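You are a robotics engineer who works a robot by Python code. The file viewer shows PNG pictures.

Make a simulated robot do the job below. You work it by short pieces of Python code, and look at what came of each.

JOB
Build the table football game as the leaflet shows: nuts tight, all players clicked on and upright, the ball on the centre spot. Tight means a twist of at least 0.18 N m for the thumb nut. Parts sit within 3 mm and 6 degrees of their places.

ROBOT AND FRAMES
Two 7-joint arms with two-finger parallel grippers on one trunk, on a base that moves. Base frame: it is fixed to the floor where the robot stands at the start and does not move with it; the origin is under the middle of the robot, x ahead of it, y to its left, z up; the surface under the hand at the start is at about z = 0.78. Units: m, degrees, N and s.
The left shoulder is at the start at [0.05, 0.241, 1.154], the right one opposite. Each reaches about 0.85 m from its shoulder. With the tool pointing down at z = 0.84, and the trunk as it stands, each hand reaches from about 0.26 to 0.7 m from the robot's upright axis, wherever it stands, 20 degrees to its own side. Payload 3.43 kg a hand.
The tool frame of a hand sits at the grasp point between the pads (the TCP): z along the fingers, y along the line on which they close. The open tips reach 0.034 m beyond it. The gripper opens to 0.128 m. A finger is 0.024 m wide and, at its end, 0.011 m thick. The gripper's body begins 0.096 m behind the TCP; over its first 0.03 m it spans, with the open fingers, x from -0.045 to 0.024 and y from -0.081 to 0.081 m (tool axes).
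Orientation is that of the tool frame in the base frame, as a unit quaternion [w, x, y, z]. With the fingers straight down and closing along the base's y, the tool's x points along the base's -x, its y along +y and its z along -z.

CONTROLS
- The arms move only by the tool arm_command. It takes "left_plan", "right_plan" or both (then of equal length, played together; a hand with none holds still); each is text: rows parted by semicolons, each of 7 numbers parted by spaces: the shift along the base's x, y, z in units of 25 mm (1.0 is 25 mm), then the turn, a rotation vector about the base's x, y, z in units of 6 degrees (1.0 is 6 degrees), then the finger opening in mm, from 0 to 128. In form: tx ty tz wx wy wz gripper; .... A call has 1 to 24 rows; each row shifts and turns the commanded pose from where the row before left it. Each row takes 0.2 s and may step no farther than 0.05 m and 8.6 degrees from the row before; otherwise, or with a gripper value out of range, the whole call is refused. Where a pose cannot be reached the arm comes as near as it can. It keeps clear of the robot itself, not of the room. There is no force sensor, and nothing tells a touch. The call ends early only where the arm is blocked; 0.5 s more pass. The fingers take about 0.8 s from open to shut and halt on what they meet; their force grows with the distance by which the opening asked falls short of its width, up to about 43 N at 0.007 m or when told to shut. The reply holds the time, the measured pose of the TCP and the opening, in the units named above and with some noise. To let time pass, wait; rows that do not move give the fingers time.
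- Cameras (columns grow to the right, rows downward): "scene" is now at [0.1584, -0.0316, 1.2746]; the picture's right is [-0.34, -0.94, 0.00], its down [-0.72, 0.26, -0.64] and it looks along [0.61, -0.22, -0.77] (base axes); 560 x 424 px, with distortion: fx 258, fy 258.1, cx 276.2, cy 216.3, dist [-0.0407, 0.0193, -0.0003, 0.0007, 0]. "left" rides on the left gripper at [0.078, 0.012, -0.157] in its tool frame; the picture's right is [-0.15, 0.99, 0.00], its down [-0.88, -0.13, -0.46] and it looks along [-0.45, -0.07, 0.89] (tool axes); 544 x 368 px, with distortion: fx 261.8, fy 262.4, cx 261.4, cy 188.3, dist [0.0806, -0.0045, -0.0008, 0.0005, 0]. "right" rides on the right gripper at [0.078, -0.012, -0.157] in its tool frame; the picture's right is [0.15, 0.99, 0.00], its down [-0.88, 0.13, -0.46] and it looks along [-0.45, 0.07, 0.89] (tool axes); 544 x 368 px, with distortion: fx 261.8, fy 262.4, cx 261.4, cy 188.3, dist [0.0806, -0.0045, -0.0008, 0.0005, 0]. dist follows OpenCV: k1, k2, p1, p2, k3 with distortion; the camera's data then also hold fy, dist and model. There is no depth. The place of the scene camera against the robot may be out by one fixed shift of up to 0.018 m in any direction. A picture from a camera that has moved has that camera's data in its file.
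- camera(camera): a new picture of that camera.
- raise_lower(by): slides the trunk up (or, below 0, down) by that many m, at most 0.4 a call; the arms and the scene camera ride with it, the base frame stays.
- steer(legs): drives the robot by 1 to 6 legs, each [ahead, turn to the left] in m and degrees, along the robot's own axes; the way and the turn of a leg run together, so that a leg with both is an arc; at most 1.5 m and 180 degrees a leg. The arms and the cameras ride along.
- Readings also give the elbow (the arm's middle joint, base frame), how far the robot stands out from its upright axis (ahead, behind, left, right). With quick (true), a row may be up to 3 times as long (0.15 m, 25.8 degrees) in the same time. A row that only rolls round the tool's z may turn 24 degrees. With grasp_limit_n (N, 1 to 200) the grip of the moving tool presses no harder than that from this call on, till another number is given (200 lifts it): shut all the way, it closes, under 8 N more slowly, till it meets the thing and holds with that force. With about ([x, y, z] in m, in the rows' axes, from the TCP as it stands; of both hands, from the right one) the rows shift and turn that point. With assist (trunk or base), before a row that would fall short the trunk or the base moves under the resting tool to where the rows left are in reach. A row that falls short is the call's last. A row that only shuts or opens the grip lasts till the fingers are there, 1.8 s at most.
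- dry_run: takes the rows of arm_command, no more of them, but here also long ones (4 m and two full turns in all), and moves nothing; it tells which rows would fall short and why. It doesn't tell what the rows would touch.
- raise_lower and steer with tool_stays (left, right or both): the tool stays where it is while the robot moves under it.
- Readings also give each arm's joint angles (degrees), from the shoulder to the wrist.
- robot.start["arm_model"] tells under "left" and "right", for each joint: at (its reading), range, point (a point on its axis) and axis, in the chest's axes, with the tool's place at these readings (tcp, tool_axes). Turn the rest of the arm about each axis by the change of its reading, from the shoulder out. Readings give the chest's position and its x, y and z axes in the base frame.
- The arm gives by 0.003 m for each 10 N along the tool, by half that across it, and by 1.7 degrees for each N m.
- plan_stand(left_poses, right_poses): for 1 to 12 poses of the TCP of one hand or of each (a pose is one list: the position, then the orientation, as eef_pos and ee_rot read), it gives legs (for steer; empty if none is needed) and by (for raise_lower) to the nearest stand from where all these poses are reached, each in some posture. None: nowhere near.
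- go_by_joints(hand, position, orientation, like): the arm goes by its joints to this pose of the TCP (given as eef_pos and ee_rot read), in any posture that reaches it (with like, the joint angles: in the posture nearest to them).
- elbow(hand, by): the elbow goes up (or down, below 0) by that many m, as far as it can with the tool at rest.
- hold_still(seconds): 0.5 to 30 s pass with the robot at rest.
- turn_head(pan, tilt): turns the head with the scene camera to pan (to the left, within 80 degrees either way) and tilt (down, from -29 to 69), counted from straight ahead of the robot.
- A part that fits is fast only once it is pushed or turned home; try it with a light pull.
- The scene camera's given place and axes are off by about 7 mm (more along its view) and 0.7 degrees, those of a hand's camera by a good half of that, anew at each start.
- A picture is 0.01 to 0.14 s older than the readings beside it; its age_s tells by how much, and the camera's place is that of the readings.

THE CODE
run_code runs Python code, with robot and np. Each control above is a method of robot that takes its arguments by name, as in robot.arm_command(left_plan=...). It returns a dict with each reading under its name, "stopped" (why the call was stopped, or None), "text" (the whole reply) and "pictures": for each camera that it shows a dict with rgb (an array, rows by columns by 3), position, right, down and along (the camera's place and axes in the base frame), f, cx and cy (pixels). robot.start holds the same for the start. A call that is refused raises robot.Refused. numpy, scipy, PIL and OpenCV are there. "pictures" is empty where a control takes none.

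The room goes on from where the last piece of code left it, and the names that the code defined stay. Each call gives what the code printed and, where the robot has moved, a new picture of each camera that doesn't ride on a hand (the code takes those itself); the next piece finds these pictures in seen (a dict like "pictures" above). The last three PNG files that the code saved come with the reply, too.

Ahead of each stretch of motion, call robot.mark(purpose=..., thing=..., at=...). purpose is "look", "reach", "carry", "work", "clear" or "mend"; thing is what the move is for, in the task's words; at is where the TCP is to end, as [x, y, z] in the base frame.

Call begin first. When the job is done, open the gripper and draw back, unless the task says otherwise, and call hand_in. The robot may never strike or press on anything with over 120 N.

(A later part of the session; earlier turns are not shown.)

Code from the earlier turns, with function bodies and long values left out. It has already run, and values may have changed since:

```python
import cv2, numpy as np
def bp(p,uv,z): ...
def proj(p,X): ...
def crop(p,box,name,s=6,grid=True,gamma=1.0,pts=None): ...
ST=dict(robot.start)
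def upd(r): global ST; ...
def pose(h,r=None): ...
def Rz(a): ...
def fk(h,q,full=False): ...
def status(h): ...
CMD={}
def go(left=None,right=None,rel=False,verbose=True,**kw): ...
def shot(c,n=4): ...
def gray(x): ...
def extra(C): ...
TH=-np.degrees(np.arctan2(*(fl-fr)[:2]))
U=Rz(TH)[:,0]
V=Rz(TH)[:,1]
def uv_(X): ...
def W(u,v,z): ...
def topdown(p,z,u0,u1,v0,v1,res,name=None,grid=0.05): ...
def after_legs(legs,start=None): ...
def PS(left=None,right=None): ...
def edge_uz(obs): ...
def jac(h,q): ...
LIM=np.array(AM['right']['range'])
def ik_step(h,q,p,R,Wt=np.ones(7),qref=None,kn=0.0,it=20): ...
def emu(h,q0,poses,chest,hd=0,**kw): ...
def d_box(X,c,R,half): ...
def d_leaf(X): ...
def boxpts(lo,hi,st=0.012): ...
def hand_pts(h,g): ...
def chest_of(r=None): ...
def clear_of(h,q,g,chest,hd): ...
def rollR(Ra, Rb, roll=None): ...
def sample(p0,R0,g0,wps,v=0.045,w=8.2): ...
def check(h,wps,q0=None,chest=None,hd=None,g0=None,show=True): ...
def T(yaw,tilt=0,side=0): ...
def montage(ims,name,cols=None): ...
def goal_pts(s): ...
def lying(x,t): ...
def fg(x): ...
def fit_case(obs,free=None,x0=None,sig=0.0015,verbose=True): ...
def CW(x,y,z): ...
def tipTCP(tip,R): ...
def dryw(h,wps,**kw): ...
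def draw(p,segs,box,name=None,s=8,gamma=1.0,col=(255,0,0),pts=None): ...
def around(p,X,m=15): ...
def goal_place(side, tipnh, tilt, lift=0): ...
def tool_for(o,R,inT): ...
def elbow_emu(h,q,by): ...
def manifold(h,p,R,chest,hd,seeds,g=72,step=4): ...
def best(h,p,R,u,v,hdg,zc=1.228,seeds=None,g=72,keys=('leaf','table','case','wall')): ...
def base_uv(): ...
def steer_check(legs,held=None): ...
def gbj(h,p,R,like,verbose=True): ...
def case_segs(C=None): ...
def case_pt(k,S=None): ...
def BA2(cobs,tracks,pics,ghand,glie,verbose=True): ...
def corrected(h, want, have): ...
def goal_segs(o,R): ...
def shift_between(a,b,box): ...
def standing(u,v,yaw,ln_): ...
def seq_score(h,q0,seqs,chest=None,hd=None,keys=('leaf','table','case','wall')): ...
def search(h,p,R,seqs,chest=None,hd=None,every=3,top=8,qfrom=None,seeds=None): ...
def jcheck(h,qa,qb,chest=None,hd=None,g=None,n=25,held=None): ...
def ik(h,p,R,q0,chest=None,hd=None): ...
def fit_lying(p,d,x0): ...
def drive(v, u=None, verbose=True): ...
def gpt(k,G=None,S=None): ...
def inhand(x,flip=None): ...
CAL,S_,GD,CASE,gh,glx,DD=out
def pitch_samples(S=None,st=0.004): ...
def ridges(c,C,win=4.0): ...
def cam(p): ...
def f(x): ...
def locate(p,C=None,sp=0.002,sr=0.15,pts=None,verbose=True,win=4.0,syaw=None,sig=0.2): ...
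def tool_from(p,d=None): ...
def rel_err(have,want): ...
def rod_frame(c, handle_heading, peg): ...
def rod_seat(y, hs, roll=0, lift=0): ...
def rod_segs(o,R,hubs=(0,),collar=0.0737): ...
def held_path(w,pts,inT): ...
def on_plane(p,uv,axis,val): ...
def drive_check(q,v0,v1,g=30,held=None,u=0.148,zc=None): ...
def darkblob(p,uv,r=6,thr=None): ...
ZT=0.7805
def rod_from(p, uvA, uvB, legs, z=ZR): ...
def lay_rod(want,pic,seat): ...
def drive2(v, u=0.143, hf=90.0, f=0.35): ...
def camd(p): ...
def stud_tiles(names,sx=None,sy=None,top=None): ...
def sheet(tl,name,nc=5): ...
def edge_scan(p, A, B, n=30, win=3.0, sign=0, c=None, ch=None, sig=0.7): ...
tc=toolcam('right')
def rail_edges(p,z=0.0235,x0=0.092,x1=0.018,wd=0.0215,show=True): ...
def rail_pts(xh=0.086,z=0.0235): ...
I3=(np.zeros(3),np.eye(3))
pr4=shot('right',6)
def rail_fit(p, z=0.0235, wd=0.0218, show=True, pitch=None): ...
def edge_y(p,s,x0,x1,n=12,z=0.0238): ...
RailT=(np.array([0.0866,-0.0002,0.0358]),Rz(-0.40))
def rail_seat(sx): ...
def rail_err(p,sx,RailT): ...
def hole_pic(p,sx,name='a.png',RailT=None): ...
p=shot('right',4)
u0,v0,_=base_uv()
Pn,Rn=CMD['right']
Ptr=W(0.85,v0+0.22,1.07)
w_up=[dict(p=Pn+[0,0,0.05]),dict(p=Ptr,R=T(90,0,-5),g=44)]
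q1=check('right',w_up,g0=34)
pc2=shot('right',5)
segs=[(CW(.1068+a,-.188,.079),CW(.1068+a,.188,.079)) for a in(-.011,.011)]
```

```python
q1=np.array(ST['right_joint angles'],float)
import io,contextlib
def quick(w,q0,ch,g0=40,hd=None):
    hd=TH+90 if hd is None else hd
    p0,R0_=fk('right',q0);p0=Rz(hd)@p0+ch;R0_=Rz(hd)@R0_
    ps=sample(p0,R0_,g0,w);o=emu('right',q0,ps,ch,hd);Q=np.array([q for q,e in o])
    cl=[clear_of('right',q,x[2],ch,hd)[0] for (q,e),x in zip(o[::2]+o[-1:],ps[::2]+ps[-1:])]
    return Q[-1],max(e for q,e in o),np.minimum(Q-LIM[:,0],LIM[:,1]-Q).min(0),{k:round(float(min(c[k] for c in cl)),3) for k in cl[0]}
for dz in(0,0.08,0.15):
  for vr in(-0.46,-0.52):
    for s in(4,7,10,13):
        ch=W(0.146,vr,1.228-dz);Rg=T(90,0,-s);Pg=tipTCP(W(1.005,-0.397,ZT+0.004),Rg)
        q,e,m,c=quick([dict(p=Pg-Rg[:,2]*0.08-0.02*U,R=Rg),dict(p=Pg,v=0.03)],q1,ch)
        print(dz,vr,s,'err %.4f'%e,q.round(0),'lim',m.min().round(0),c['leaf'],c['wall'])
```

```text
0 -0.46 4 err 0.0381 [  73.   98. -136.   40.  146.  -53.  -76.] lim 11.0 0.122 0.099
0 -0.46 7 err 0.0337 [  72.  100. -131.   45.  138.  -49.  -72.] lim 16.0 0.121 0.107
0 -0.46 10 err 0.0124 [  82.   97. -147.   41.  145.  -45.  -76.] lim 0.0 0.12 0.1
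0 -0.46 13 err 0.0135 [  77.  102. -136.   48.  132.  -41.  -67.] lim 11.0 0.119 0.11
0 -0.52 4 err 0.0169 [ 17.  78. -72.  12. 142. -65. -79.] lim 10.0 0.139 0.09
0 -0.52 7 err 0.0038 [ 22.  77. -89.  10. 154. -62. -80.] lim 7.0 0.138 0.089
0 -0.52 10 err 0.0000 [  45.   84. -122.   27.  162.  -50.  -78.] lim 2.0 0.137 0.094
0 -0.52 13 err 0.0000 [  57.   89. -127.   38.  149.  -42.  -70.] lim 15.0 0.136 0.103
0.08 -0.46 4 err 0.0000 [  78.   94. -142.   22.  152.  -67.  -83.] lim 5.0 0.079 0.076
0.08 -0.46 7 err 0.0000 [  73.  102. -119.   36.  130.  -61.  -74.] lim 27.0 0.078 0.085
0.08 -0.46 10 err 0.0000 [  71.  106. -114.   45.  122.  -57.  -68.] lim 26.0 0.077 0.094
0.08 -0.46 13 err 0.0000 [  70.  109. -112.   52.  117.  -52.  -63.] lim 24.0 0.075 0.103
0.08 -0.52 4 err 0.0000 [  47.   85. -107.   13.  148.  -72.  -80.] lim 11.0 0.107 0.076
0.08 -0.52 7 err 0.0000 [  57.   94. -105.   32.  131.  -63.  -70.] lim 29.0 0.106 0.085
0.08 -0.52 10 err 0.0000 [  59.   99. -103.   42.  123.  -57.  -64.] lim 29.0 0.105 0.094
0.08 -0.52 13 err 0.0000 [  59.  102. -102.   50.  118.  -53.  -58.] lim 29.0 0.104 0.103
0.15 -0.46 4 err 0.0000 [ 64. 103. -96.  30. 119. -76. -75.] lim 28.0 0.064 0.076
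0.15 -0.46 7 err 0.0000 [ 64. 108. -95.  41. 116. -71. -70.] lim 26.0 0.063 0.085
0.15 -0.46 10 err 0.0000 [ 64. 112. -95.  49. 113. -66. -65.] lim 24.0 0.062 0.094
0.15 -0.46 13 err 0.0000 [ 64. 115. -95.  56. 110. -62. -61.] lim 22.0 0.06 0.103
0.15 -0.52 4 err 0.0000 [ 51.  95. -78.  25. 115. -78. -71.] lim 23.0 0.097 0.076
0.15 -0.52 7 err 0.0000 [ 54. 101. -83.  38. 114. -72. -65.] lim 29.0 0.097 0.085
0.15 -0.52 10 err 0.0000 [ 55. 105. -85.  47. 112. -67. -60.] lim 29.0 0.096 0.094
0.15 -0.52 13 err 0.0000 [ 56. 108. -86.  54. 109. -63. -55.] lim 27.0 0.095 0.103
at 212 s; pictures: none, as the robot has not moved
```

```python
for dz in(0.15,0.18):
  for vr in(-0.45,-0.48):
    for s in(0,2,3):
        ch=W(0.145,vr,1.228-dz);Rg=T(90,0,-s);Pg=tipTCP(W(1.005,-0.397,ZT+0.003),Rg)
        q,e,m,c=quick([dict(p=Pg-Rg[:,2]*0.08-0.012*U,R=T(90,0,-s-2)),dict(p=Pg+[0,0,0.025],R=Rg),dict(p=Pg,v=0.03)],q1,ch)
        print(dz,vr,s,'err %.4f'%e,q.round(0),'lim',m.min().round(0),c)
Rp=T(91.87,0);Pp=CW(-0.1068,-0.173+0.086,0.067+0.012+0.0235)
for vr in(0.18,0.23,0.28):
    print(vr,quick([dict(p=Pp+[0,0,0.07],R=Rp),dict(p=Pp,v=0.03)],q1,W(0.142,vr,1.228),22))
```

```text
0.15 -0.45 0 err 0.0102 [  75.   98. -104.   18.  118.  -83.  -82.] lim 16.0 {'leaf': 0.064, 'table': 0.133, 'case': 0.546, 'wall': 0.075, 'fleaf': 0.119, 'ftable': 0.003}
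0.15 -0.45 2 err 0.0000 [  69.   96. -106.   15.  126.  -81.  -83.] lim 13.0 {'leaf': 0.063, 'table': 0.13, 'case': 0.546, 'wall': 0.071, 'fleaf': 0.118, 'ftable': 0.002}
0.15 -0.45 3 err 0.0000 [  67.  100. -100.   24.  122.  -78.  -79.] lim 22.0 {'leaf': 0.063, 'table': 0.129, 'case': 0.546, 'wall': 0.073, 'fleaf': 0.118, 'ftable': 0.001}
0.15 -0.48 0 err 0.0086 [ -0.  90. -34.   8. 124. -85. -84.] lim 6.0 {'leaf': 0.073, 'table': 0.133, 'case': 0.572, 'wall': 0.073, 'fleaf': 0.131, 'ftable': 0.003}
0.15 -0.48 2 err 0.0000 [ 57.  92. -92.  12. 125. -82. -82.] lim 10.0 {'leaf': 0.072, 'table': 0.13, 'case': 0.572, 'wall': 0.071, 'fleaf': 0.13, 'ftable': 0.002}
0.15 -0.48 3 err 0.0000 [ 59.  97. -92.  22. 121. -79. -77.] lim 20.0 {'leaf': 0.072, 'table': 0.129, 'case': 0.572, 'wall': 0.073, 'fleaf': 0.13, 'ftable': 0.001}
0.18 -0.45 0 err 0.0079 [ 65.  96. -84.  12. 110. -88. -84.] lim 10.0 {'leaf': 0.062, 'table': 0.133, 'case': 0.54, 'wall': 0.073, 'fleaf': 0.117, 'ftable': 0.003}
0.18 -0.45 2 err 0.0000 [ 60.  98. -86.  17. 116. -85. -82.] lim 15.0 {'leaf': 0.061, 'table': 0.13, 'case': 0.54, 'wall': 0.071, 'fleaf': 0.116, 'ftable': 0.002}
0.18 -0.45 3 err 0.0000 [ 61. 102. -87.  24. 115. -82. -79.] lim 22.0 {'leaf': 0.061, 'table': 0.129, 'case': 0.54, 'wall': 0.073, 'fleaf': 0.116, 'ftable': 0.001}
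0.18 -0.48 0 err 0.0082 [ 19.  92. -34.   8. 105. -89. -83.] lim 6.0 {'leaf': 0.071, 'table': 0.133, 'case': 0.566, 'wall': 0.073, 'fleaf': 0.129, 'ftable': 0.003}
0.18 -0.48 2 err 0.0000 [ 49.  94. -70.  14. 110. -86. -80.] lim 12.0 {'leaf': 0.07, 'table': 0.13, 'case': 0.566, 'wall': 0.071, 'fleaf': 0.128, 'ftable': 0.002}
0.18 -0.48 3 err 0.0000 [ 54.  99. -79.  23. 114. -83. -76.] lim 21.0 {'leaf': 0.069, 'table': 0.129, 'case': 0.566, 'wall': 0.073, 'fleaf': 0.128, 'ftable': 0.001}
0.18 (array([ 42.0681, 108.667 , -76.4122, 105.8954,  95.9087, -55.1671,  -4.6569]), np.float64(8.347473001075427e-06), array([108.0681,  28.3946,  70.5878,  36.0093,  58.2472,  35.0806, 144.8966]), {'leaf': 0.131, 'table': 0.201, 'case': 0.109, 'wall': 0.242, 'fleaf': 0.204, 'ftable': 0.071})
0.23 (array([ 46.1979, 115.9591, -85.5429, 111.2257,  95.8159, -50.5208,  -7.9281]), np.float64(6.060383574647861e-06), array([112.1979,  23.6441,  61.4571,  30.6649,  57.614 ,  35.5097, 144.4285]), {'leaf': 0.131, 'table': 0.201, 'case': 0.109, 'wall': 0.242, 'fleaf': 0.204, 'ftable': 0.071})
0.28 (array([ 50.7907, 123.0396, -94.2302, 115.0644,  95.0031, -47.4267, -12.6369]), np.float64(4.422978340828731e-06), array([113.3627,  16.8538,  52.7698,  26.7283,  57.0061,  35.8808, 143.9188]), {'leaf': 0.131, 'table': 0.201, 'case': 0.109, 'wall': 0.242, 'fleaf': 0.204, 'ftable': 0.071})
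at 212 s; pictures: none, as the robot has not moved
```

```python
Rg=T(90,0,-3.5);Pg=tipTCP(W(1.005,-0.397,ZT+0.003),Rg)
robot.mark(purpose='reach',thing='rail',at=[float(x) for x in Pg])
drive2(-0.465,0.145,90.2)
print(uv_(pose('right')[0]))
w0=[dict(p=W(0.90,-0.37,1.07),R=T(90,0,-6))]
q=check('right',w0)
ch,hd=chest_of();print(quick([dict(p=Pg-Rg[:,2]*0.08-0.012*U,R=T(90,0,-5.5)),dict(p=Pg+[0,0,0.025],R=Rg),dict(p=Pg,v=0.03)],ST['right_joint angles'],ch-[0,0,0.15],44,hd))
print(clear_of('right',ST['right_joint angles'],44,ch-[0,0,0.15],hd))
```

```text
drive [[-0.698, -0.28]] None [ 0.1419 -0.4672 89.8891] t 216.3
[ 0.8546 -0.2562  1.0734]
right rows 4 max err 0.0000 q end [ 54. 127. -74.  78. 109. -78. -47.] elbow [ 0.641 -0.555  1.338] limit margin [113.  20.  73.  61.  55.  34. 125.]
   min clearance {'leaf': '0.136@0', 'table': '0.377@3', 'case': '0.622@0', 'wall': '0.184@3', 'fleaf': '0.128@0', 'ftable': '0.252@3'}
(array([ 62.9138,  97.7072, -97.8674,  22.1474, 123.1424, -77.4913, -78.5746]), np.float64(7.965292890115472e-06), array([107.0862,  28.2807,  49.1326,  20.1474,  40.8576,  33.8269,  93.4254]), {'leaf': 0.065, 'table': 0.128, 'case': 0.562, 'wall': 0.075, 'fleaf': 0.121, 'ftable': 0.001})
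({'leaf': np.float64(0.04732314191080898), 'table': np.float64(0.23217712458892087), 'case': np.float64(0.5472699514783586), 'wall': np.float64(0.225551894795461), 'fleaf': np.float64(0.10086982508520015), 'ftable': np.float64(0.10600302772149761)}, array([ 0.4154, -0.7235,  1.1796]))
at 216 s; pictures: scene
```

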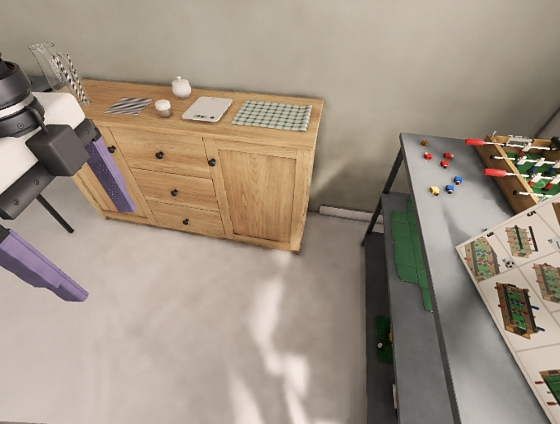

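```python
w0=[dict(p=W(0.975,-0.397,1.055),R=T(90,0,-7))]
q=check('right',w0);dryw('right',w0)
ch,hd=chest_of();print(clear_of('right',q,44,ch-[0,0,0.15],hd)[0])
print(quick([dict(p=Pg+[0,0,0.025],R=Rg),dict(p=Pg,v=0.03)],q,ch-[0,0,0.15],44,hd))
go(right=w0)
ps0=shot('right',4)
r=upd(robot.raise_lower(by=-0.15));CMD.pop('right',None);print(r['stopped'],status('right'),base_uv())
ps1=shot('right',5)
montage([crop(ps0,(100,0,420,270),None,2.4,gamma=0.7),crop(ps1,(100,0,420,270),None,2.4,gamma=0.7)],'r.png')
```

```text
right rows 6 max err 0.0000 q end [ 54. 116. -76.  52. 110. -79. -63.] elbow [ 0.669 -0.513  1.306] limit margin [113.  27.  71.  50.  54.  34. 109.]
   min clearance {'leaf': '0.136@0', 'table': '0.361@5', 'case': '0.616@0', 'wall': '0.111@5', 'fleaf': '0.129@0', 'ftable': '0.236@5'}
dry: every row is in reach
{'leaf': np.float64(0.2178830770835924), 'table': np.float64(0.21100983666457213), 'case': np.float64(0.6852267630075964), 'wall': np.float64(0.11095184899227428), 'fleaf': np.float64(0.27637808977384903), 'ftable': np.float64(0.08648800216209107)}
(array([ 63.9173,  97.7263, -98.1548,  22.1475, 122.4193, -77.6094, -78.4967]), np.float64(7.959890203709595e-06), array([106.0827,  34.1307,  48.8452,  20.1475,  41.5807,  35.8926,  93.5033]), {'leaf': 0.176, 'table': 0.128, 'case': 0.677, 'wall': 0.075, 'fleaf': 0.283, 'ftable': 0.001})
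right p [ 0.7421 -0.7468  1.0566] grip 44.0 q [54.9, 115.9, -75.3, 51.0, 109.4, -79.9, -63.8] elbow [0.4147, -0.7363, 1.3037] chest 1.232 | err mm [0.2043 0.0767 1.6   ] deg 0.48 rows 6 t 217.9
None right p [ 0.7408 -0.7473  0.9062] grip 44.0 q [54.5, 116.1, -75.4, 51.3, 109.6, -79.6, -63.6] elbow [0.4149, -0.7335, 1.1559] chest 1.082 (np.float64(0.14016007149068785), np.float64(-0.467862292090018), np.float64(89.88911875299401))
at 220 s; pictures: scene, r.png
```

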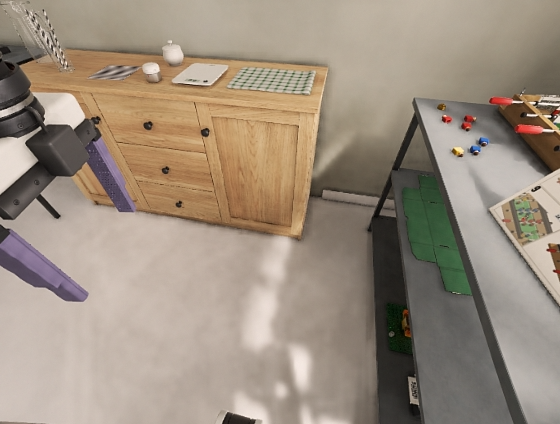

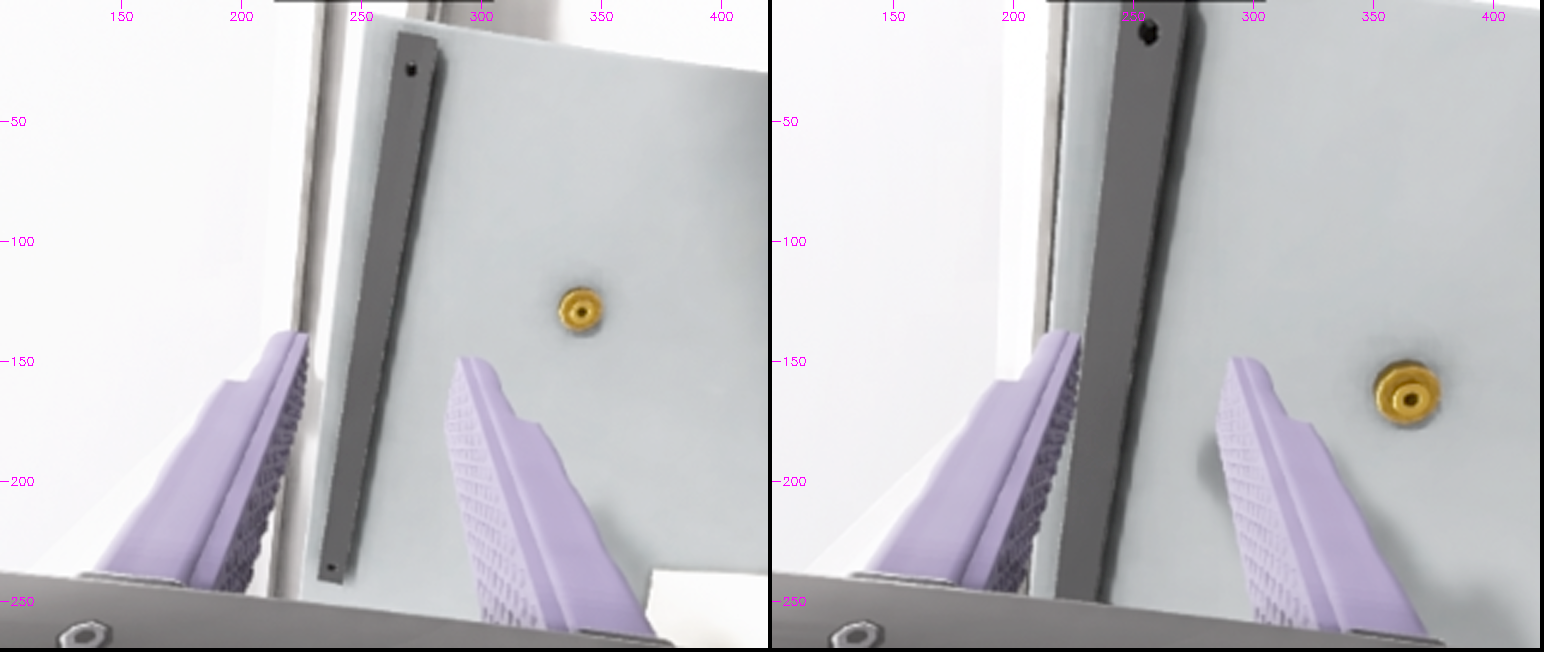

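```python
c0,c1=cam(ps0),cam(ps1)
ha=darkblob(ps0,(270.5,28.5),4);hb=darkblob(ps0,(237,236),3);h1=darkblob(ps1,(256.5,12.5),7)
A0,B0,A1=bp(c0,ha,ZT+0.012),bp(c0,hb,ZT+0.012),bp(c1,h1,ZT+0.012);print(uv_(A0),uv_(B0),uv_(A1),np.linalg.norm(A0-B0))
yw=np.degrees(np.arctan2(*uv_(B0-A0)[[1,0]]));print(yw)
for s in(1,-1):
    e=edge_scan(ps1,A1+U*0.011*s,A1+U*0.011*s+V*0.2,30,3)
    X=np.array([uv_(bp(c1,x[:2],ZT+0.012)) for x in e]);k=np.polyfit(X[:,1]+0.397,X[:,0],1);print(s,k,90-np.degrees(k[0]),np.std(X[:,0]-np.polyval(k,X[:,1]+0.397))*1e3)
print('nut',uv_(bp(c0,(341.3,129.5),ZT+0.012)),uv_(bp(c1,(365.6,166),ZT+0.012)))
```

```text
[ 1.0032 -0.4911  0.7925] [ 1.0102 -0.1436  0.7925] [ 1.0033 -0.4907  0.7925] 0.34752535676312263
88.8433739224978
1 [0.0184 1.0156] 88.94725932267791 0.3031286406969261
-1 [0.0154 0.9935] 89.11676655447198 0.4153686342074078
nut [ 0.8752 -0.3799  0.7925] [ 0.8744 -0.3793  0.7925]
at 220 s; pictures: none, as the robot has not moved
```

```python
Rg=T(88.9,0,-3.5);tip=A1-Rg[:,0]*0.084;tip[2]=ZT+0.003;tip+=U*0.0002;Pg=tipTCP(tip,Rg)
w=[dict(p=Pg+[0,0,0.028]-0.002*U,R=Rg,g=34),dict(p=Pg,v=0.015)]
check('right',w);dryw('right',w)
go(right=w)
ps2=shot('right',5);c2=cam(ps2);h2=darkblob(ps2,proj(c2,A1[None])[0],10)
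print(h2,uv_(bp(c2,h2,ZT+0.012)),uv_(tool_from(ps2)[0]-Pg)*1e3)
crop(ps2,(120,0,420,260),'r.png',4,gamma=0.7)
```

```text
right rows 5 max err 0.0000 q end [  67.   97. -102.   19.  124.  -78.  -80.] elbow [ 0.691 -0.438  1.086] limit margin [103.  34.  45.  17.  40.  35.  92.]
   min clearance {'leaf': '0.176@4', 'table': '0.128@4', 'case': '0.685@4', 'wall': '0.074@4', 'fleaf': '0.285@0', 'ftable': '0.001@4'}
dry: every row is in reach
right p [ 0.7655 -0.7679  0.8157] grip 34.2 q [67.4, 97.0, -102.7, 19.2, 123.8, -78.3, -79.3] elbow [0.4663, -0.6719, 1.0856] chest 1.082 | err mm [ 1.5339 -1.1661 -1.7366] deg 0.46 rows 5 t 222.1
[277.1155  18.3659] [ 1.0034 -0.4924  0.7925] [ 0.1434 -0.2769 -0.0521]
at 222 s; pictures: scene, r.png
```

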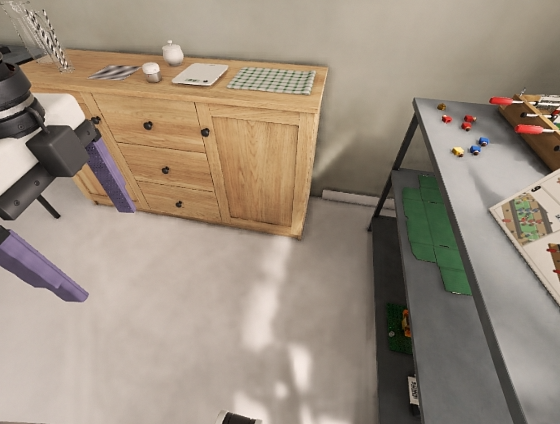

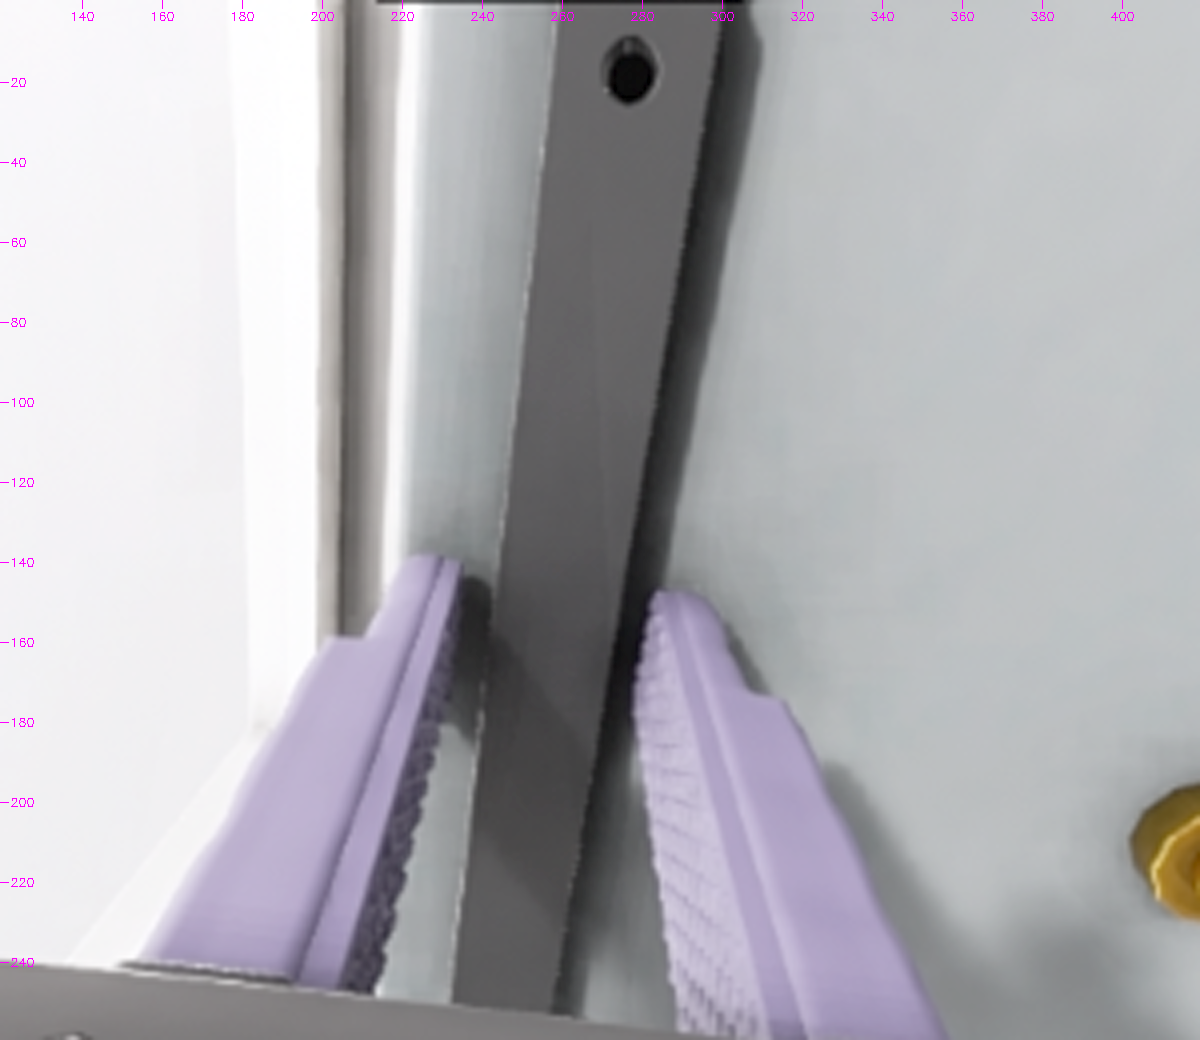

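```python
go(right=[dict(g=0,n=1,gnow=True)],rel=True,grasp_limit_n=200)
robot.mark(purpose='carry',thing='rail',at=[float(x) for x in Pp])
Pn,Rn=CMD['right']
w=[dict(p=Pn+[0,0,0.03]-0.004*U,v=0.02),dict(p=W(0.91,-0.39,0.905),R=T(91.87,0,0))]
check('right',w);held_path(w,rail_pts(),I3)
go(right=w,rel=True)
ps3=shot('right',6);rail_fit(ps3);rail_fit(ps3,pitch=0.0)
print([[edge_y(ps3,s,a,b) for s in(-1,1)] for a,b in((0.093,0.085),(0.06,0.03),(-0.042,-0.062))])
crop(ps3,(120,0,420,260),'r.png',4,gamma=0.7)
montage([crop(P_,(255,0,305,40),None,14,gamma=0.6) for P_ in(pr4,ps3)],'a.png')
```

```text
right p [ 0.7655 -0.7678  0.8156] grip 21.5 q [67.4, 97.0, -102.7, 19.1, 123.8, -78.3, -79.3] elbow [0.4663, -0.6719, 1.0856] chest 1.082 | err mm [ 1.5339 -1.0661 -1.8366] deg 0.37 rows 1 t 222.9
right rows 6 max err 0.0000 q end [ 58. 123. -77.  66. 111. -84. -57.] elbow [ 0.653 -0.544  1.165] limit margin [104.  24.  48.  17.  43.  31.  93.]
   min clearance {'leaf': '0.176@0', 'table': '0.135@0', 'case': '0.681@5', 'wall': '0.073@0', 'fleaf': '0.244@5', 'ftable': '0.009@0'}
held to case box [0.464 0.463 0.458 0.452 0.446 0.442] leaf 0.161
right p [ 0.6878 -0.7148  0.9054] grip 21.5 q [55.8, 123.0, -76.3, 66.7, 112.7, -82.9, -57.0] elbow [0.3878, -0.7553, 1.1722] chest 1.081 | err mm [2.9817 0.1992 0.4   ] deg 0.38 rows 6 t 224.6
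rail y0 0.13 yaw -0.191 z 27.9 pitch -1.14 rms 0.203 n 66 [(1, 10), (-1, 9)]
rail y0 0.08 yaw -0.123 z 27.2 pitch -0.00 rms 0.202 n 66 [(1, 10), (-1, 9)]
[[(-10.98, 49, 8), (10.43, 47, 12)], [(-10.9, 45, 12), (10.53, 43, 12)], [(-12.07, 42, 9), (10.63, 52, 12)]]
at 225 s; pictures: scene, r.png, a.png
```

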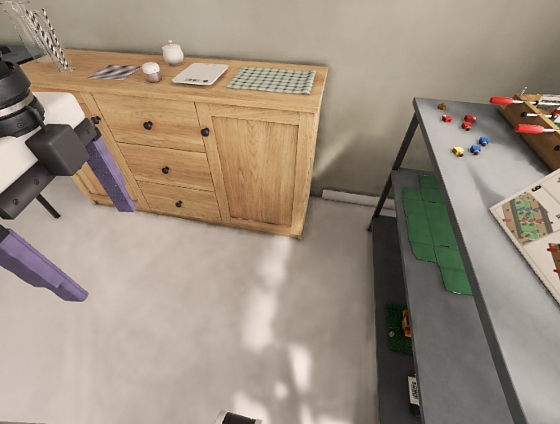

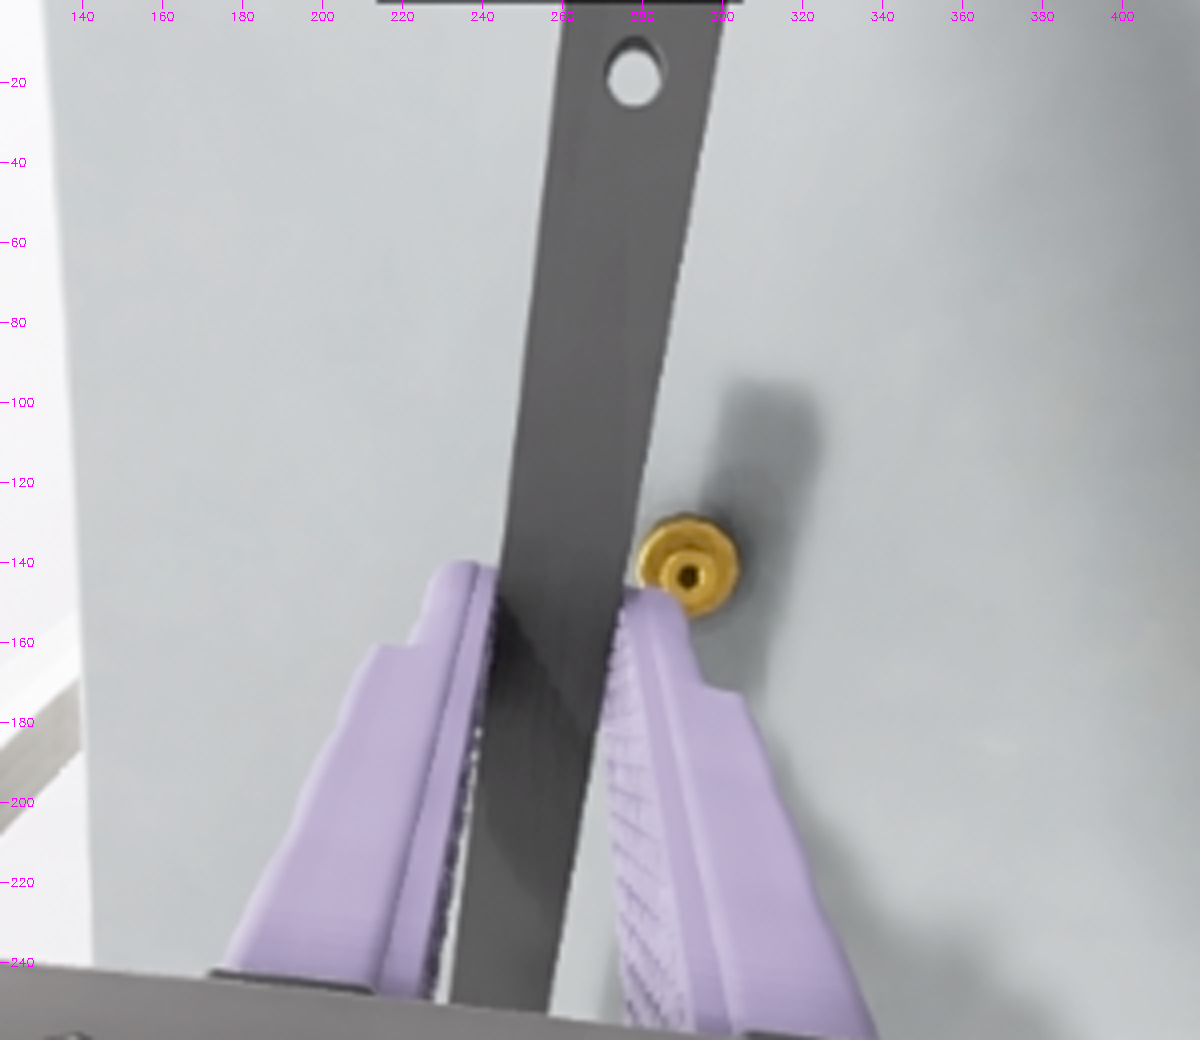

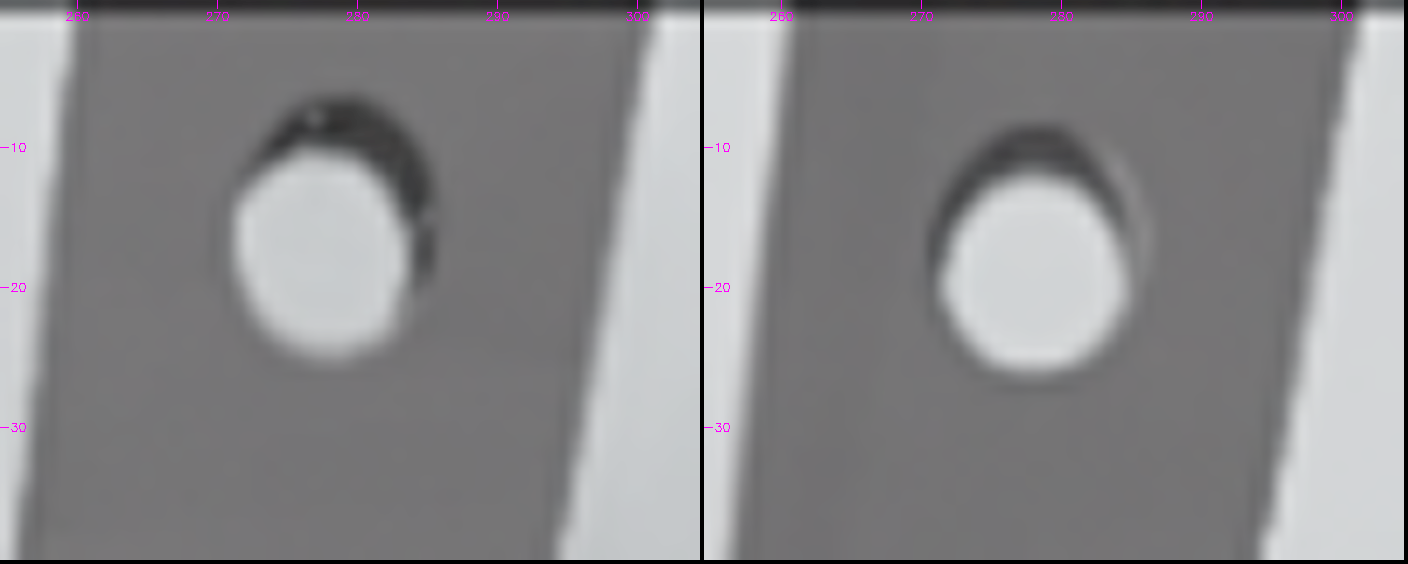

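```python
def left_edge(p,z=0.025):
    out=[]
    for x0,x1 in((0.093,0.08),(0.07,0.05),(0.045,0.025),(-0.05,-0.064)):
        for sg in(1,-1):
            e=edge_scan(p,[x0,-0.0108,z],[x1,-0.0108,z],12,2.5,sign=sg,c=tc)
            if len(e) and sg==SG:
                X=np.array([bp(tc,x[:2],z) for x in e]);out.append((np.mean(X[:,0]),np.median(X[:,1]),np.median(e[:,3])))
    o=np.array(out);k=np.polyfit(o[:,0],o[:,1],1);print((o*[1,1e3,1]).round(3).tolist(),'yaw %.3f y0 %.2f'%(np.degrees(k[0]),k[1]*1e3));return k
for SG in(1,-1):
    try: left_edge(pr4);left_edge(ps3)
    except Exception as e: print(e)
print(bp(tc,(278.0,17.4),0.0255),bp(tc,(278.4,15.7),0.0238))
```

```text
[[0.087, -9.621, 0.273], [-0.057, -12.402, 14.859]] yaw 1.110 y0 -11.30
code136:8: RankWarning: Polyfit may be poorly conditioned
  o=np.array(out);k=np.polyfit(o[:,0],o[:,1],1);print((o*[1,1e3,1]).round(3).tolist(),'yaw %.3f y0 %.2f'%(np.degrees(k[0]),k[1]*1e3));return k
[[-0.056, -12.476, 47.244]] yaw 6.391 y0 -6.24
[[0.085, -11.4, 43.451], [0.06, -11.22, 38.244], [0.035, -11.059, 26.175], [-0.057, -10.398, 47.18]] yaw -0.405 y0 -10.80
[[0.085, -11.017, 48.348], [0.06, -10.947, 45.432], [0.035, -10.864, 45.903], [-0.057, -10.481, 45.799]] yaw -0.221 y0 -10.71
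[ 0.086  -0.0004  0.0255] [ 0.0866 -0.0004  0.0238]
at 225 s; pictures: none, as the robot has not moved
```

```python
x=np.array([1,np.radians(-0.22),-0.008]);x/=np.linalg.norm(x);z=np.array([0,np.sin(np.radians(3.3)),np.cos(np.radians(3.3))]);z-=x*(x@z);z/=np.linalg.norm(z)
RailT2=(np.array([0.0861,-0.0004,0.0258])+0.012*z,np.array([x,np.cross(z,x),z]).T)
want=tool_for(*rail_seat(-1),RailT2);Pp,Rp=want;print(uv_(Pp),uv_(Rp[:,2]))
r=upd(robot.raise_lower(by=0.15));CMD.pop('right',None);print(r['stopped'],status('right'),base_uv())
q1=np.array(ST['right_joint angles'],float);u0,v0,_=base_uv()
drive_check(q1,v0,0.26,g=21,held=rail_pts())
for vr in(0.2,0.25):
    print(quick([dict(p=Pp+[0,0,0.07],R=Rp),dict(p=Pp,v=0.03)],q1,W(0.14,vr,1.228),22))
print(uv_(pose('right')[0]))
```

```text
[0.7134 0.4254 0.8883] [ 0.0573  0.0099 -0.9983]
None right p [ 0.6867 -0.7138  1.0525] grip 21.5 q [55.2, 123.1, -76.3, 66.6, 113.2, -82.7, -57.3] elbow [0.3881, -0.7585, 1.3183] chest 1.228 (np.float64(0.14098399369206552), np.float64(-0.46903325417568814), np.float64(89.88911875299401))
   drive {'leaf': 0.163, 'table': 0.369, 'case': 0.276, 'wall': 0.152, 'fleaf': 0.174, 'ftable': 0.239, 'heldleaf': 0.181, 'heldcase': 0.143}
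(array([ 44.9761, 112.4788, -80.8264, 111.321 ,  90.0653, -52.9609,  -0.3337]), np.float64(6.929125628317254e-06), array([110.9761,  20.0157,  66.1736,  30.6187,  51.1566,  34.6338, 118.9334]), {'leaf': 0.125, 'table': 0.199, 'case': 0.111, 'wall': 0.176, 'fleaf': 0.189, 'ftable': 0.072})
(array([ 48.6267, 119.8453, -89.3678, 116.0492,  89.2926, -48.5304,  -3.8543]), np.float64(9.624057774603076e-06), array([114.0638,  16.5132,  57.6322,  25.7956,  51.1478,  35.126 , 119.1689]), {'leaf': 0.125, 'table': 0.199, 'case': 0.111, 'wall': 0.179, 'fleaf': 0.201, 'ftable': 0.072})
[ 0.9113 -0.3882  1.0525]
at 227 s; pictures: scene
```

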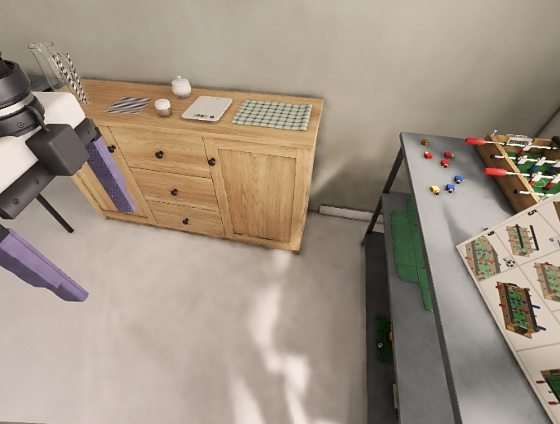

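```python
drive2(0.25,0.141,90.0)
w=[dict(p=Pp+[0,0,0.075],R=Rp),dict(p=Pp+[0,0,0.034],v=0.025)]
check('right',w);held_path(w,rail_pts(),I3);dryw('right',w)
ps=sample(*pose('right'),0,w);dl=min(d_leaf(rail_pts()@R.T+p).min() for p,R,g in ps)
if dl>0.05 and not ST.get('stopped'):
    go(right=w)
    p=shot('right',6);locate(p,win=6);rail_err(p,-1,RailT2);hole_pic(p,-1);pq1=p
    SG=-1;left_edge(p)
    draw(camd(p),case_segs(),(0,0,544,368),'r.png',2.4)
```

```text
drive [[0.719, 0.111]] None [ 0.1441  0.2519 89.7146] t 231.0
right rows 9 max err 0.0000 q end [ 49. 124. -85. 119.  93. -53.  -6.] elbow [0.653 0.182 1.332] limit margin [114.  16.  62.  25.  51.  35. 119.]
   min clearance {'leaf': '0.127@8', 'table': '0.233@8', 'case': '0.145@8', 'wall': '0.174@0', 'fleaf': '0.206@5', 'ftable': '0.107@8'}
held to case box [0.136 0.122 0.107 0.091 0.076 0.06  0.041 0.022 0.011] leaf 0.125
dry: every row is in reach
right p [0.8244 0.1115 0.922 ] grip 21.4 q [49.5, 124.0, -84.5, 118.7, 92.9, -53.5, -6.2] elbow [0.67, -0.0902, 1.33] chest 1.227 | err mm [ 1.394  -0.7557 -0.2665] deg 0.25 rows 9 t 233.7
locate: n 138 rms 0.10 d mm [-0.93 -0.44 -0.13] deg [ 0.11 -0.08  0.04] sd [0.34 0.27 0.32]
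near hole [ 0.41  0.55 34.28] far hole [-0.8   0.54 35.42]
[[0.085, -10.415, 21.489], [0.06, -10.416, 14.885], [0.035, -10.415, 15.228], [-0.057, -10.601, 10.504]] yaw 0.081 y0 -10.50
at 234 s; pictures: scene, a.png, r.png
```

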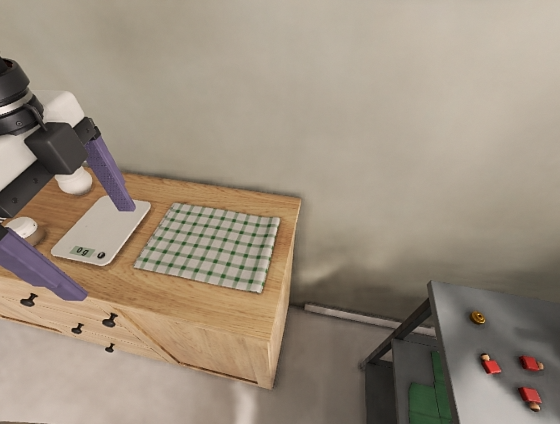

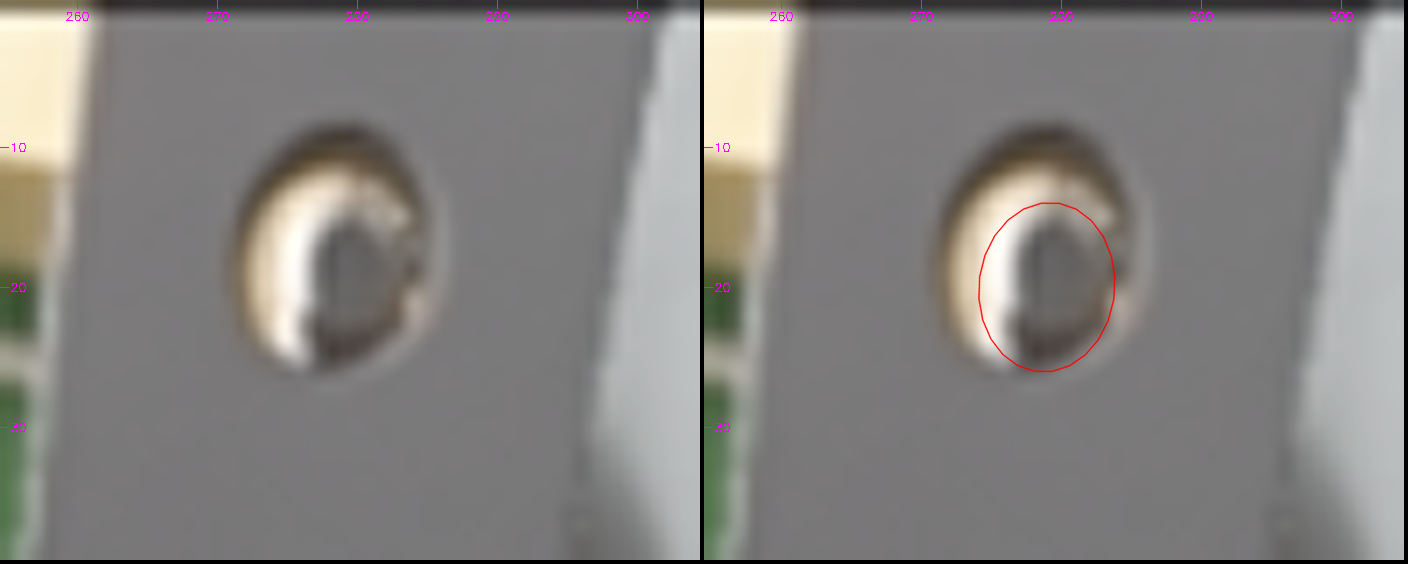

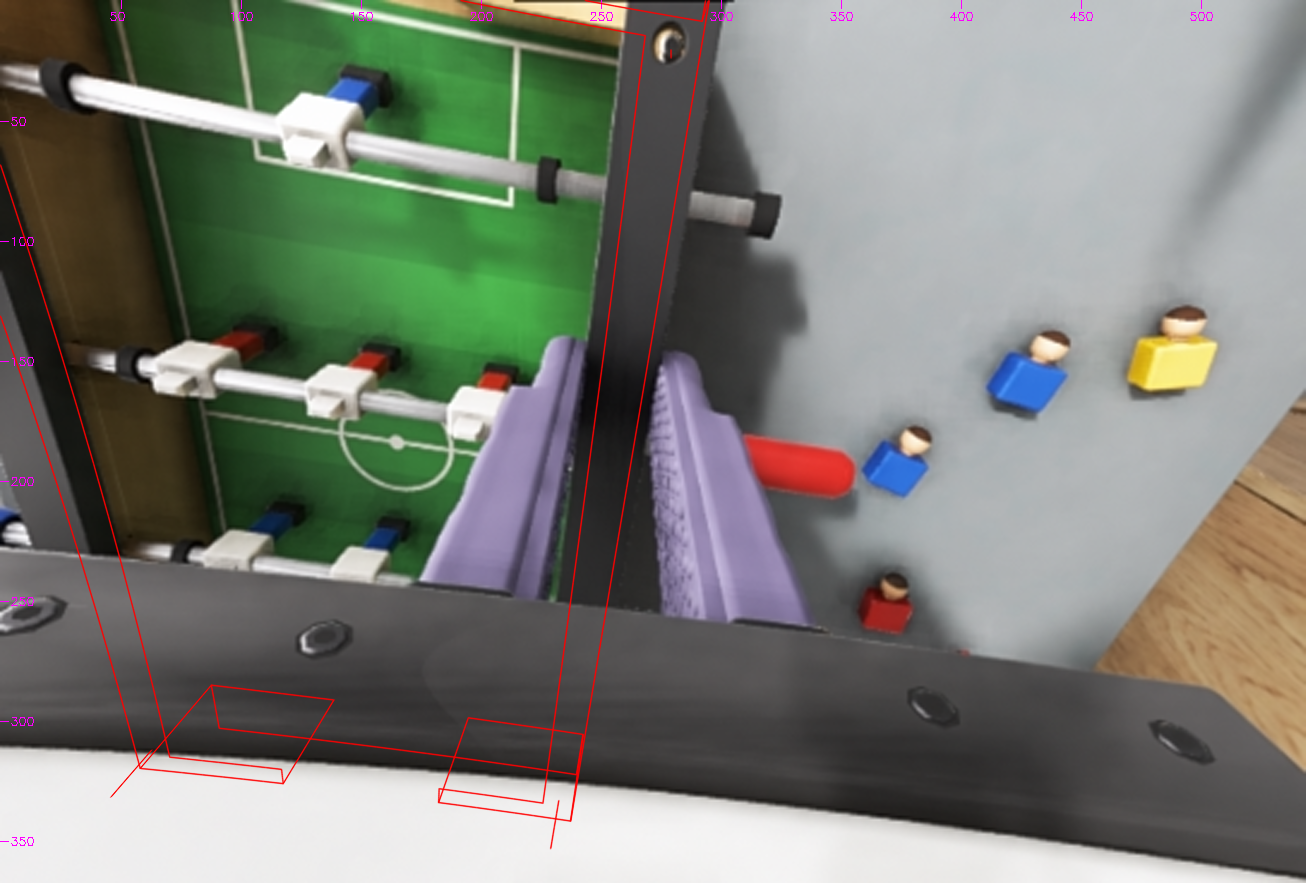

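```python
for P_ in(ps3,pq1): print([[edge_y(P_,s,a,b) for s in(-1,1)] for a,b in((0.093,0.085),(0.084,0.07),(0.06,0.03),(-0.042,-0.062))])
montage([crop(P_,(215,170,290,260),None,8,gamma=0.5) for P_ in(ps3,pq1)],'a.png')
for P_ in(ps3,pq1):
    for r_ in(225,240,248):
        g=P_['rgb'][r_-1:r_+2].astype(float).mean(0);x0=int(235-(r_-225)*0.12)
        print(r_,x0-5,g[x0-5:x0+5,1].round(0),g[x0+23:x0+31,1].round(0))
```

```text
[[(-10.98, 49, 8), (10.43, 47, 12)], [(-10.96, 46, 12), (10.48, 47, 12)], [(-10.9, 45, 12), (10.53, 43, 12)], [(-12.07, 42, 9), (10.63, 52, 12)]]
[[(-10.66, 47, 8), (10.73, 33, 12)], [(-11.4, 18, 12), (10.55, 8, 11)], [(-10.4, 16, 12), (10.73, 7, 12)], [(-10.56, 10, 12), (10.37, 1, 12)]]
225 230 [ 43.  50.  88. 170. 176.  84.  57.  61.  61.  61.] [ 47.  46.  43.  79. 160. 184. 182. 181.]
240 228 [ 35.  57. 143. 182. 170. 104.  64.  62.  62.  62.] [ 50.  46.  60. 132. 184. 184. 183. 183.]
248 227 [ 60. 100. 165. 181. 172. 101.  61.  61.  61.  62.] [ 51.  49.  81. 156. 182. 182. 182. 182.]
225 230 [49. 52. 58. 85. 82. 51. 45. 45. 44. 43.] [37. 37. 36. 39. 41. 40. 40. 40.]
240 228 [40. 42. 62. 73. 71. 55. 46. 44. 44. 44.] [39. 38. 39. 42. 42. 42. 41. 41.]
248 227 [ 46.  61.  97. 105.  92.  55.  43.  43.  42.  43.] [42. 41. 42. 41. 41. 41. 42. 41.]
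at 234 s; pictures: a.png
```

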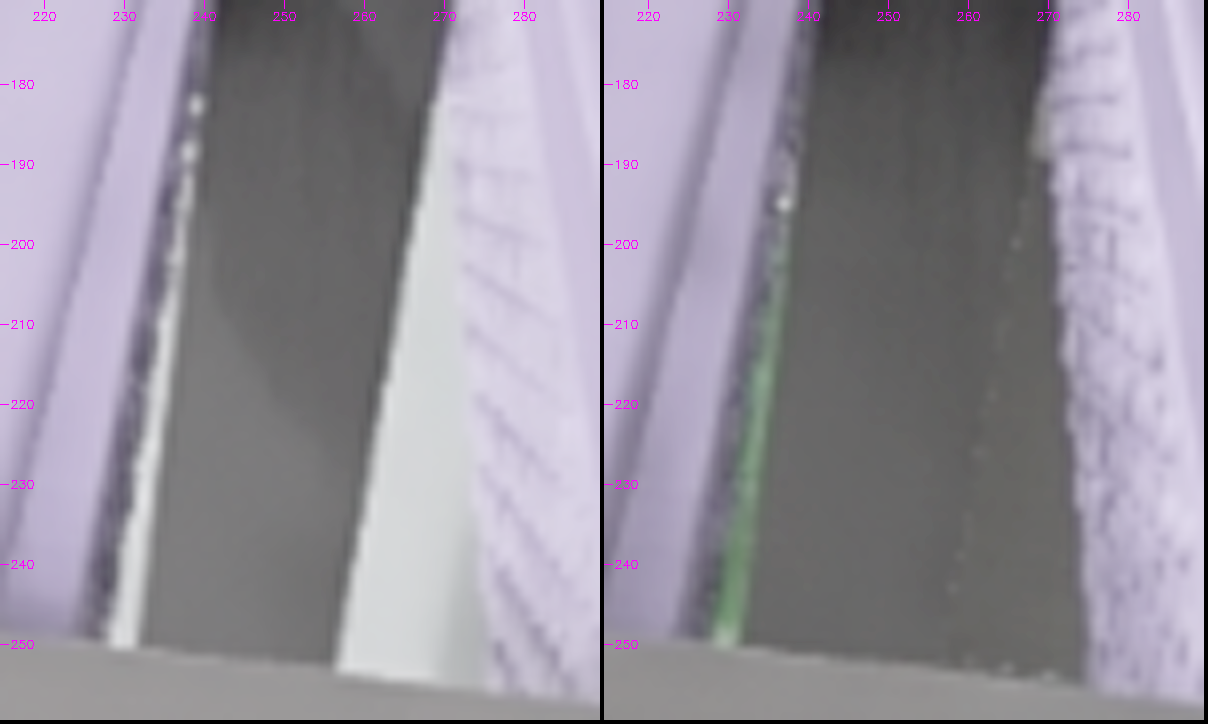

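```python
x=np.array([1,np.radians(-0.13),-0.008]);x/=np.linalg.norm(x);z=np.array([0,np.sin(np.radians(3.0)),np.cos(np.radians(3.0))]);z-=x*(x@z);z/=np.linalg.norm(z)
RailT2=(np.array([0.0861,-0.0001,0.0258])+0.012*z,np.array([x,np.cross(z,x),z]).T)
rail_err(pq1,-1,RailT2)
want=tool_for(*rail_seat(-1),RailT2)
pe,Re=corrected('right',want,tool_from(pq1))
go(right=[dict(p=pe+[0,0,0.028],R=Re,n=2)],rel=True)
p=shot('right',6);locate(p,win=5);rail_err(p,-1,RailT2);hole_pic(p,-1);pq2=p
```

```text
near hole [ 0.17  0.55 34.26] far hole [-0.49  0.54 35.44]
right p [0.8223 0.1107 0.9178] grip 21.4 q [49.4, 123.2, -85.4, 118.1, 92.9, -52.8, -6.4] elbow [0.6719, -0.0864, 1.3283] chest 1.227 | err mm [-0.8404 -1.0611  2.0761] deg 0.27 rows 4 t 234.8
locate: n 139 rms 0.11 d mm [-0.34 -0.37 -0.53] deg [ 0.04 -0.21  0.12] sd [0.34 0.26 0.32]
near hole [-0.55 -0.7  28.22] far hole [-1.07 -0.7  28.3 ]
at 235 s; pictures: scene, a.png
```

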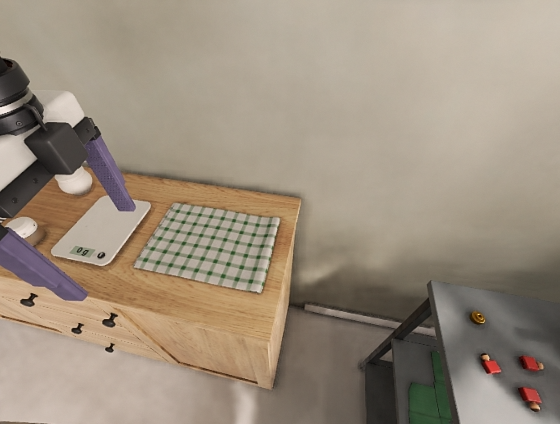

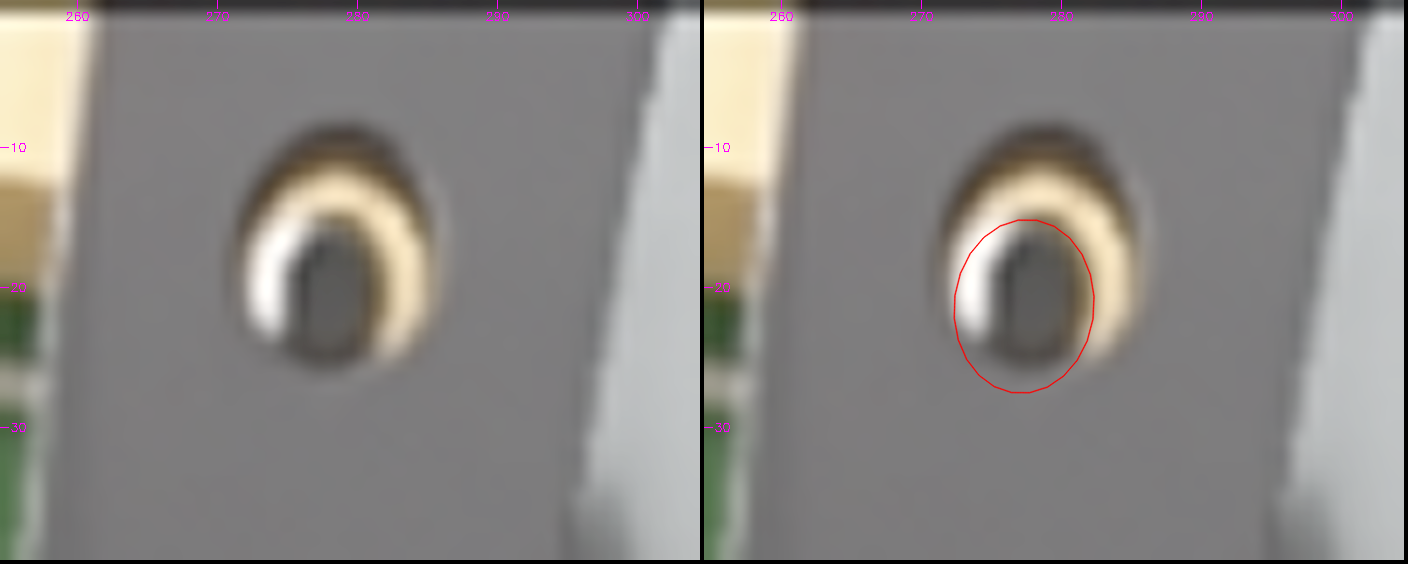

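```python
Pn,Rn=CMD['right'];Pn=Pn+CASE['R']@[0.0006,0.0004,0]
go(right=[dict(p=Pn+[0,0,-0.0015],R=Rz(-0.06)@Rn,n=1,blend=0),dict(p=Pn+[0,0,-0.010],n=3)],rel=True)
p=shot('right',6);locate(p,win=5);rail_err(p,-1,RailT2);hole_pic(p,-1);pq3=p
print([[edge_y(p,s,a,b) for s in(-1,1)] for a,b in((0.093,0.085),(0.06,0.03),(-0.042,-0.062))])
```

```text
right p [0.8243 0.1093 0.9078] grip 21.4 q [49.3, 122.5, -86.9, 117.4, 92.3, -50.9, -6.2] elbow [0.6771, -0.0829, 1.3264] chest 1.227 | err mm [ 0.4557 -2.6175  2.0761] deg 0.83 rows 4 t 235.9
locate: n 138 rms 0.11 d mm [-0.11  1.16  0.03] deg [-0.05 -0.18  0.1 ] sd [0.31 0.24 0.31]
near hole [ 0.61 -0.03 19.24] far hole [ 1.03 -0.05 22.84]
[[(-10.56, 28, 8), (10.66, 32, 12)], [(-10.35, 14, 12), (10.68, 7, 12)], [(-10.47, 13, 11), (10.27, 1, 10)]]
at 236 s; pictures: scene, a.png
```

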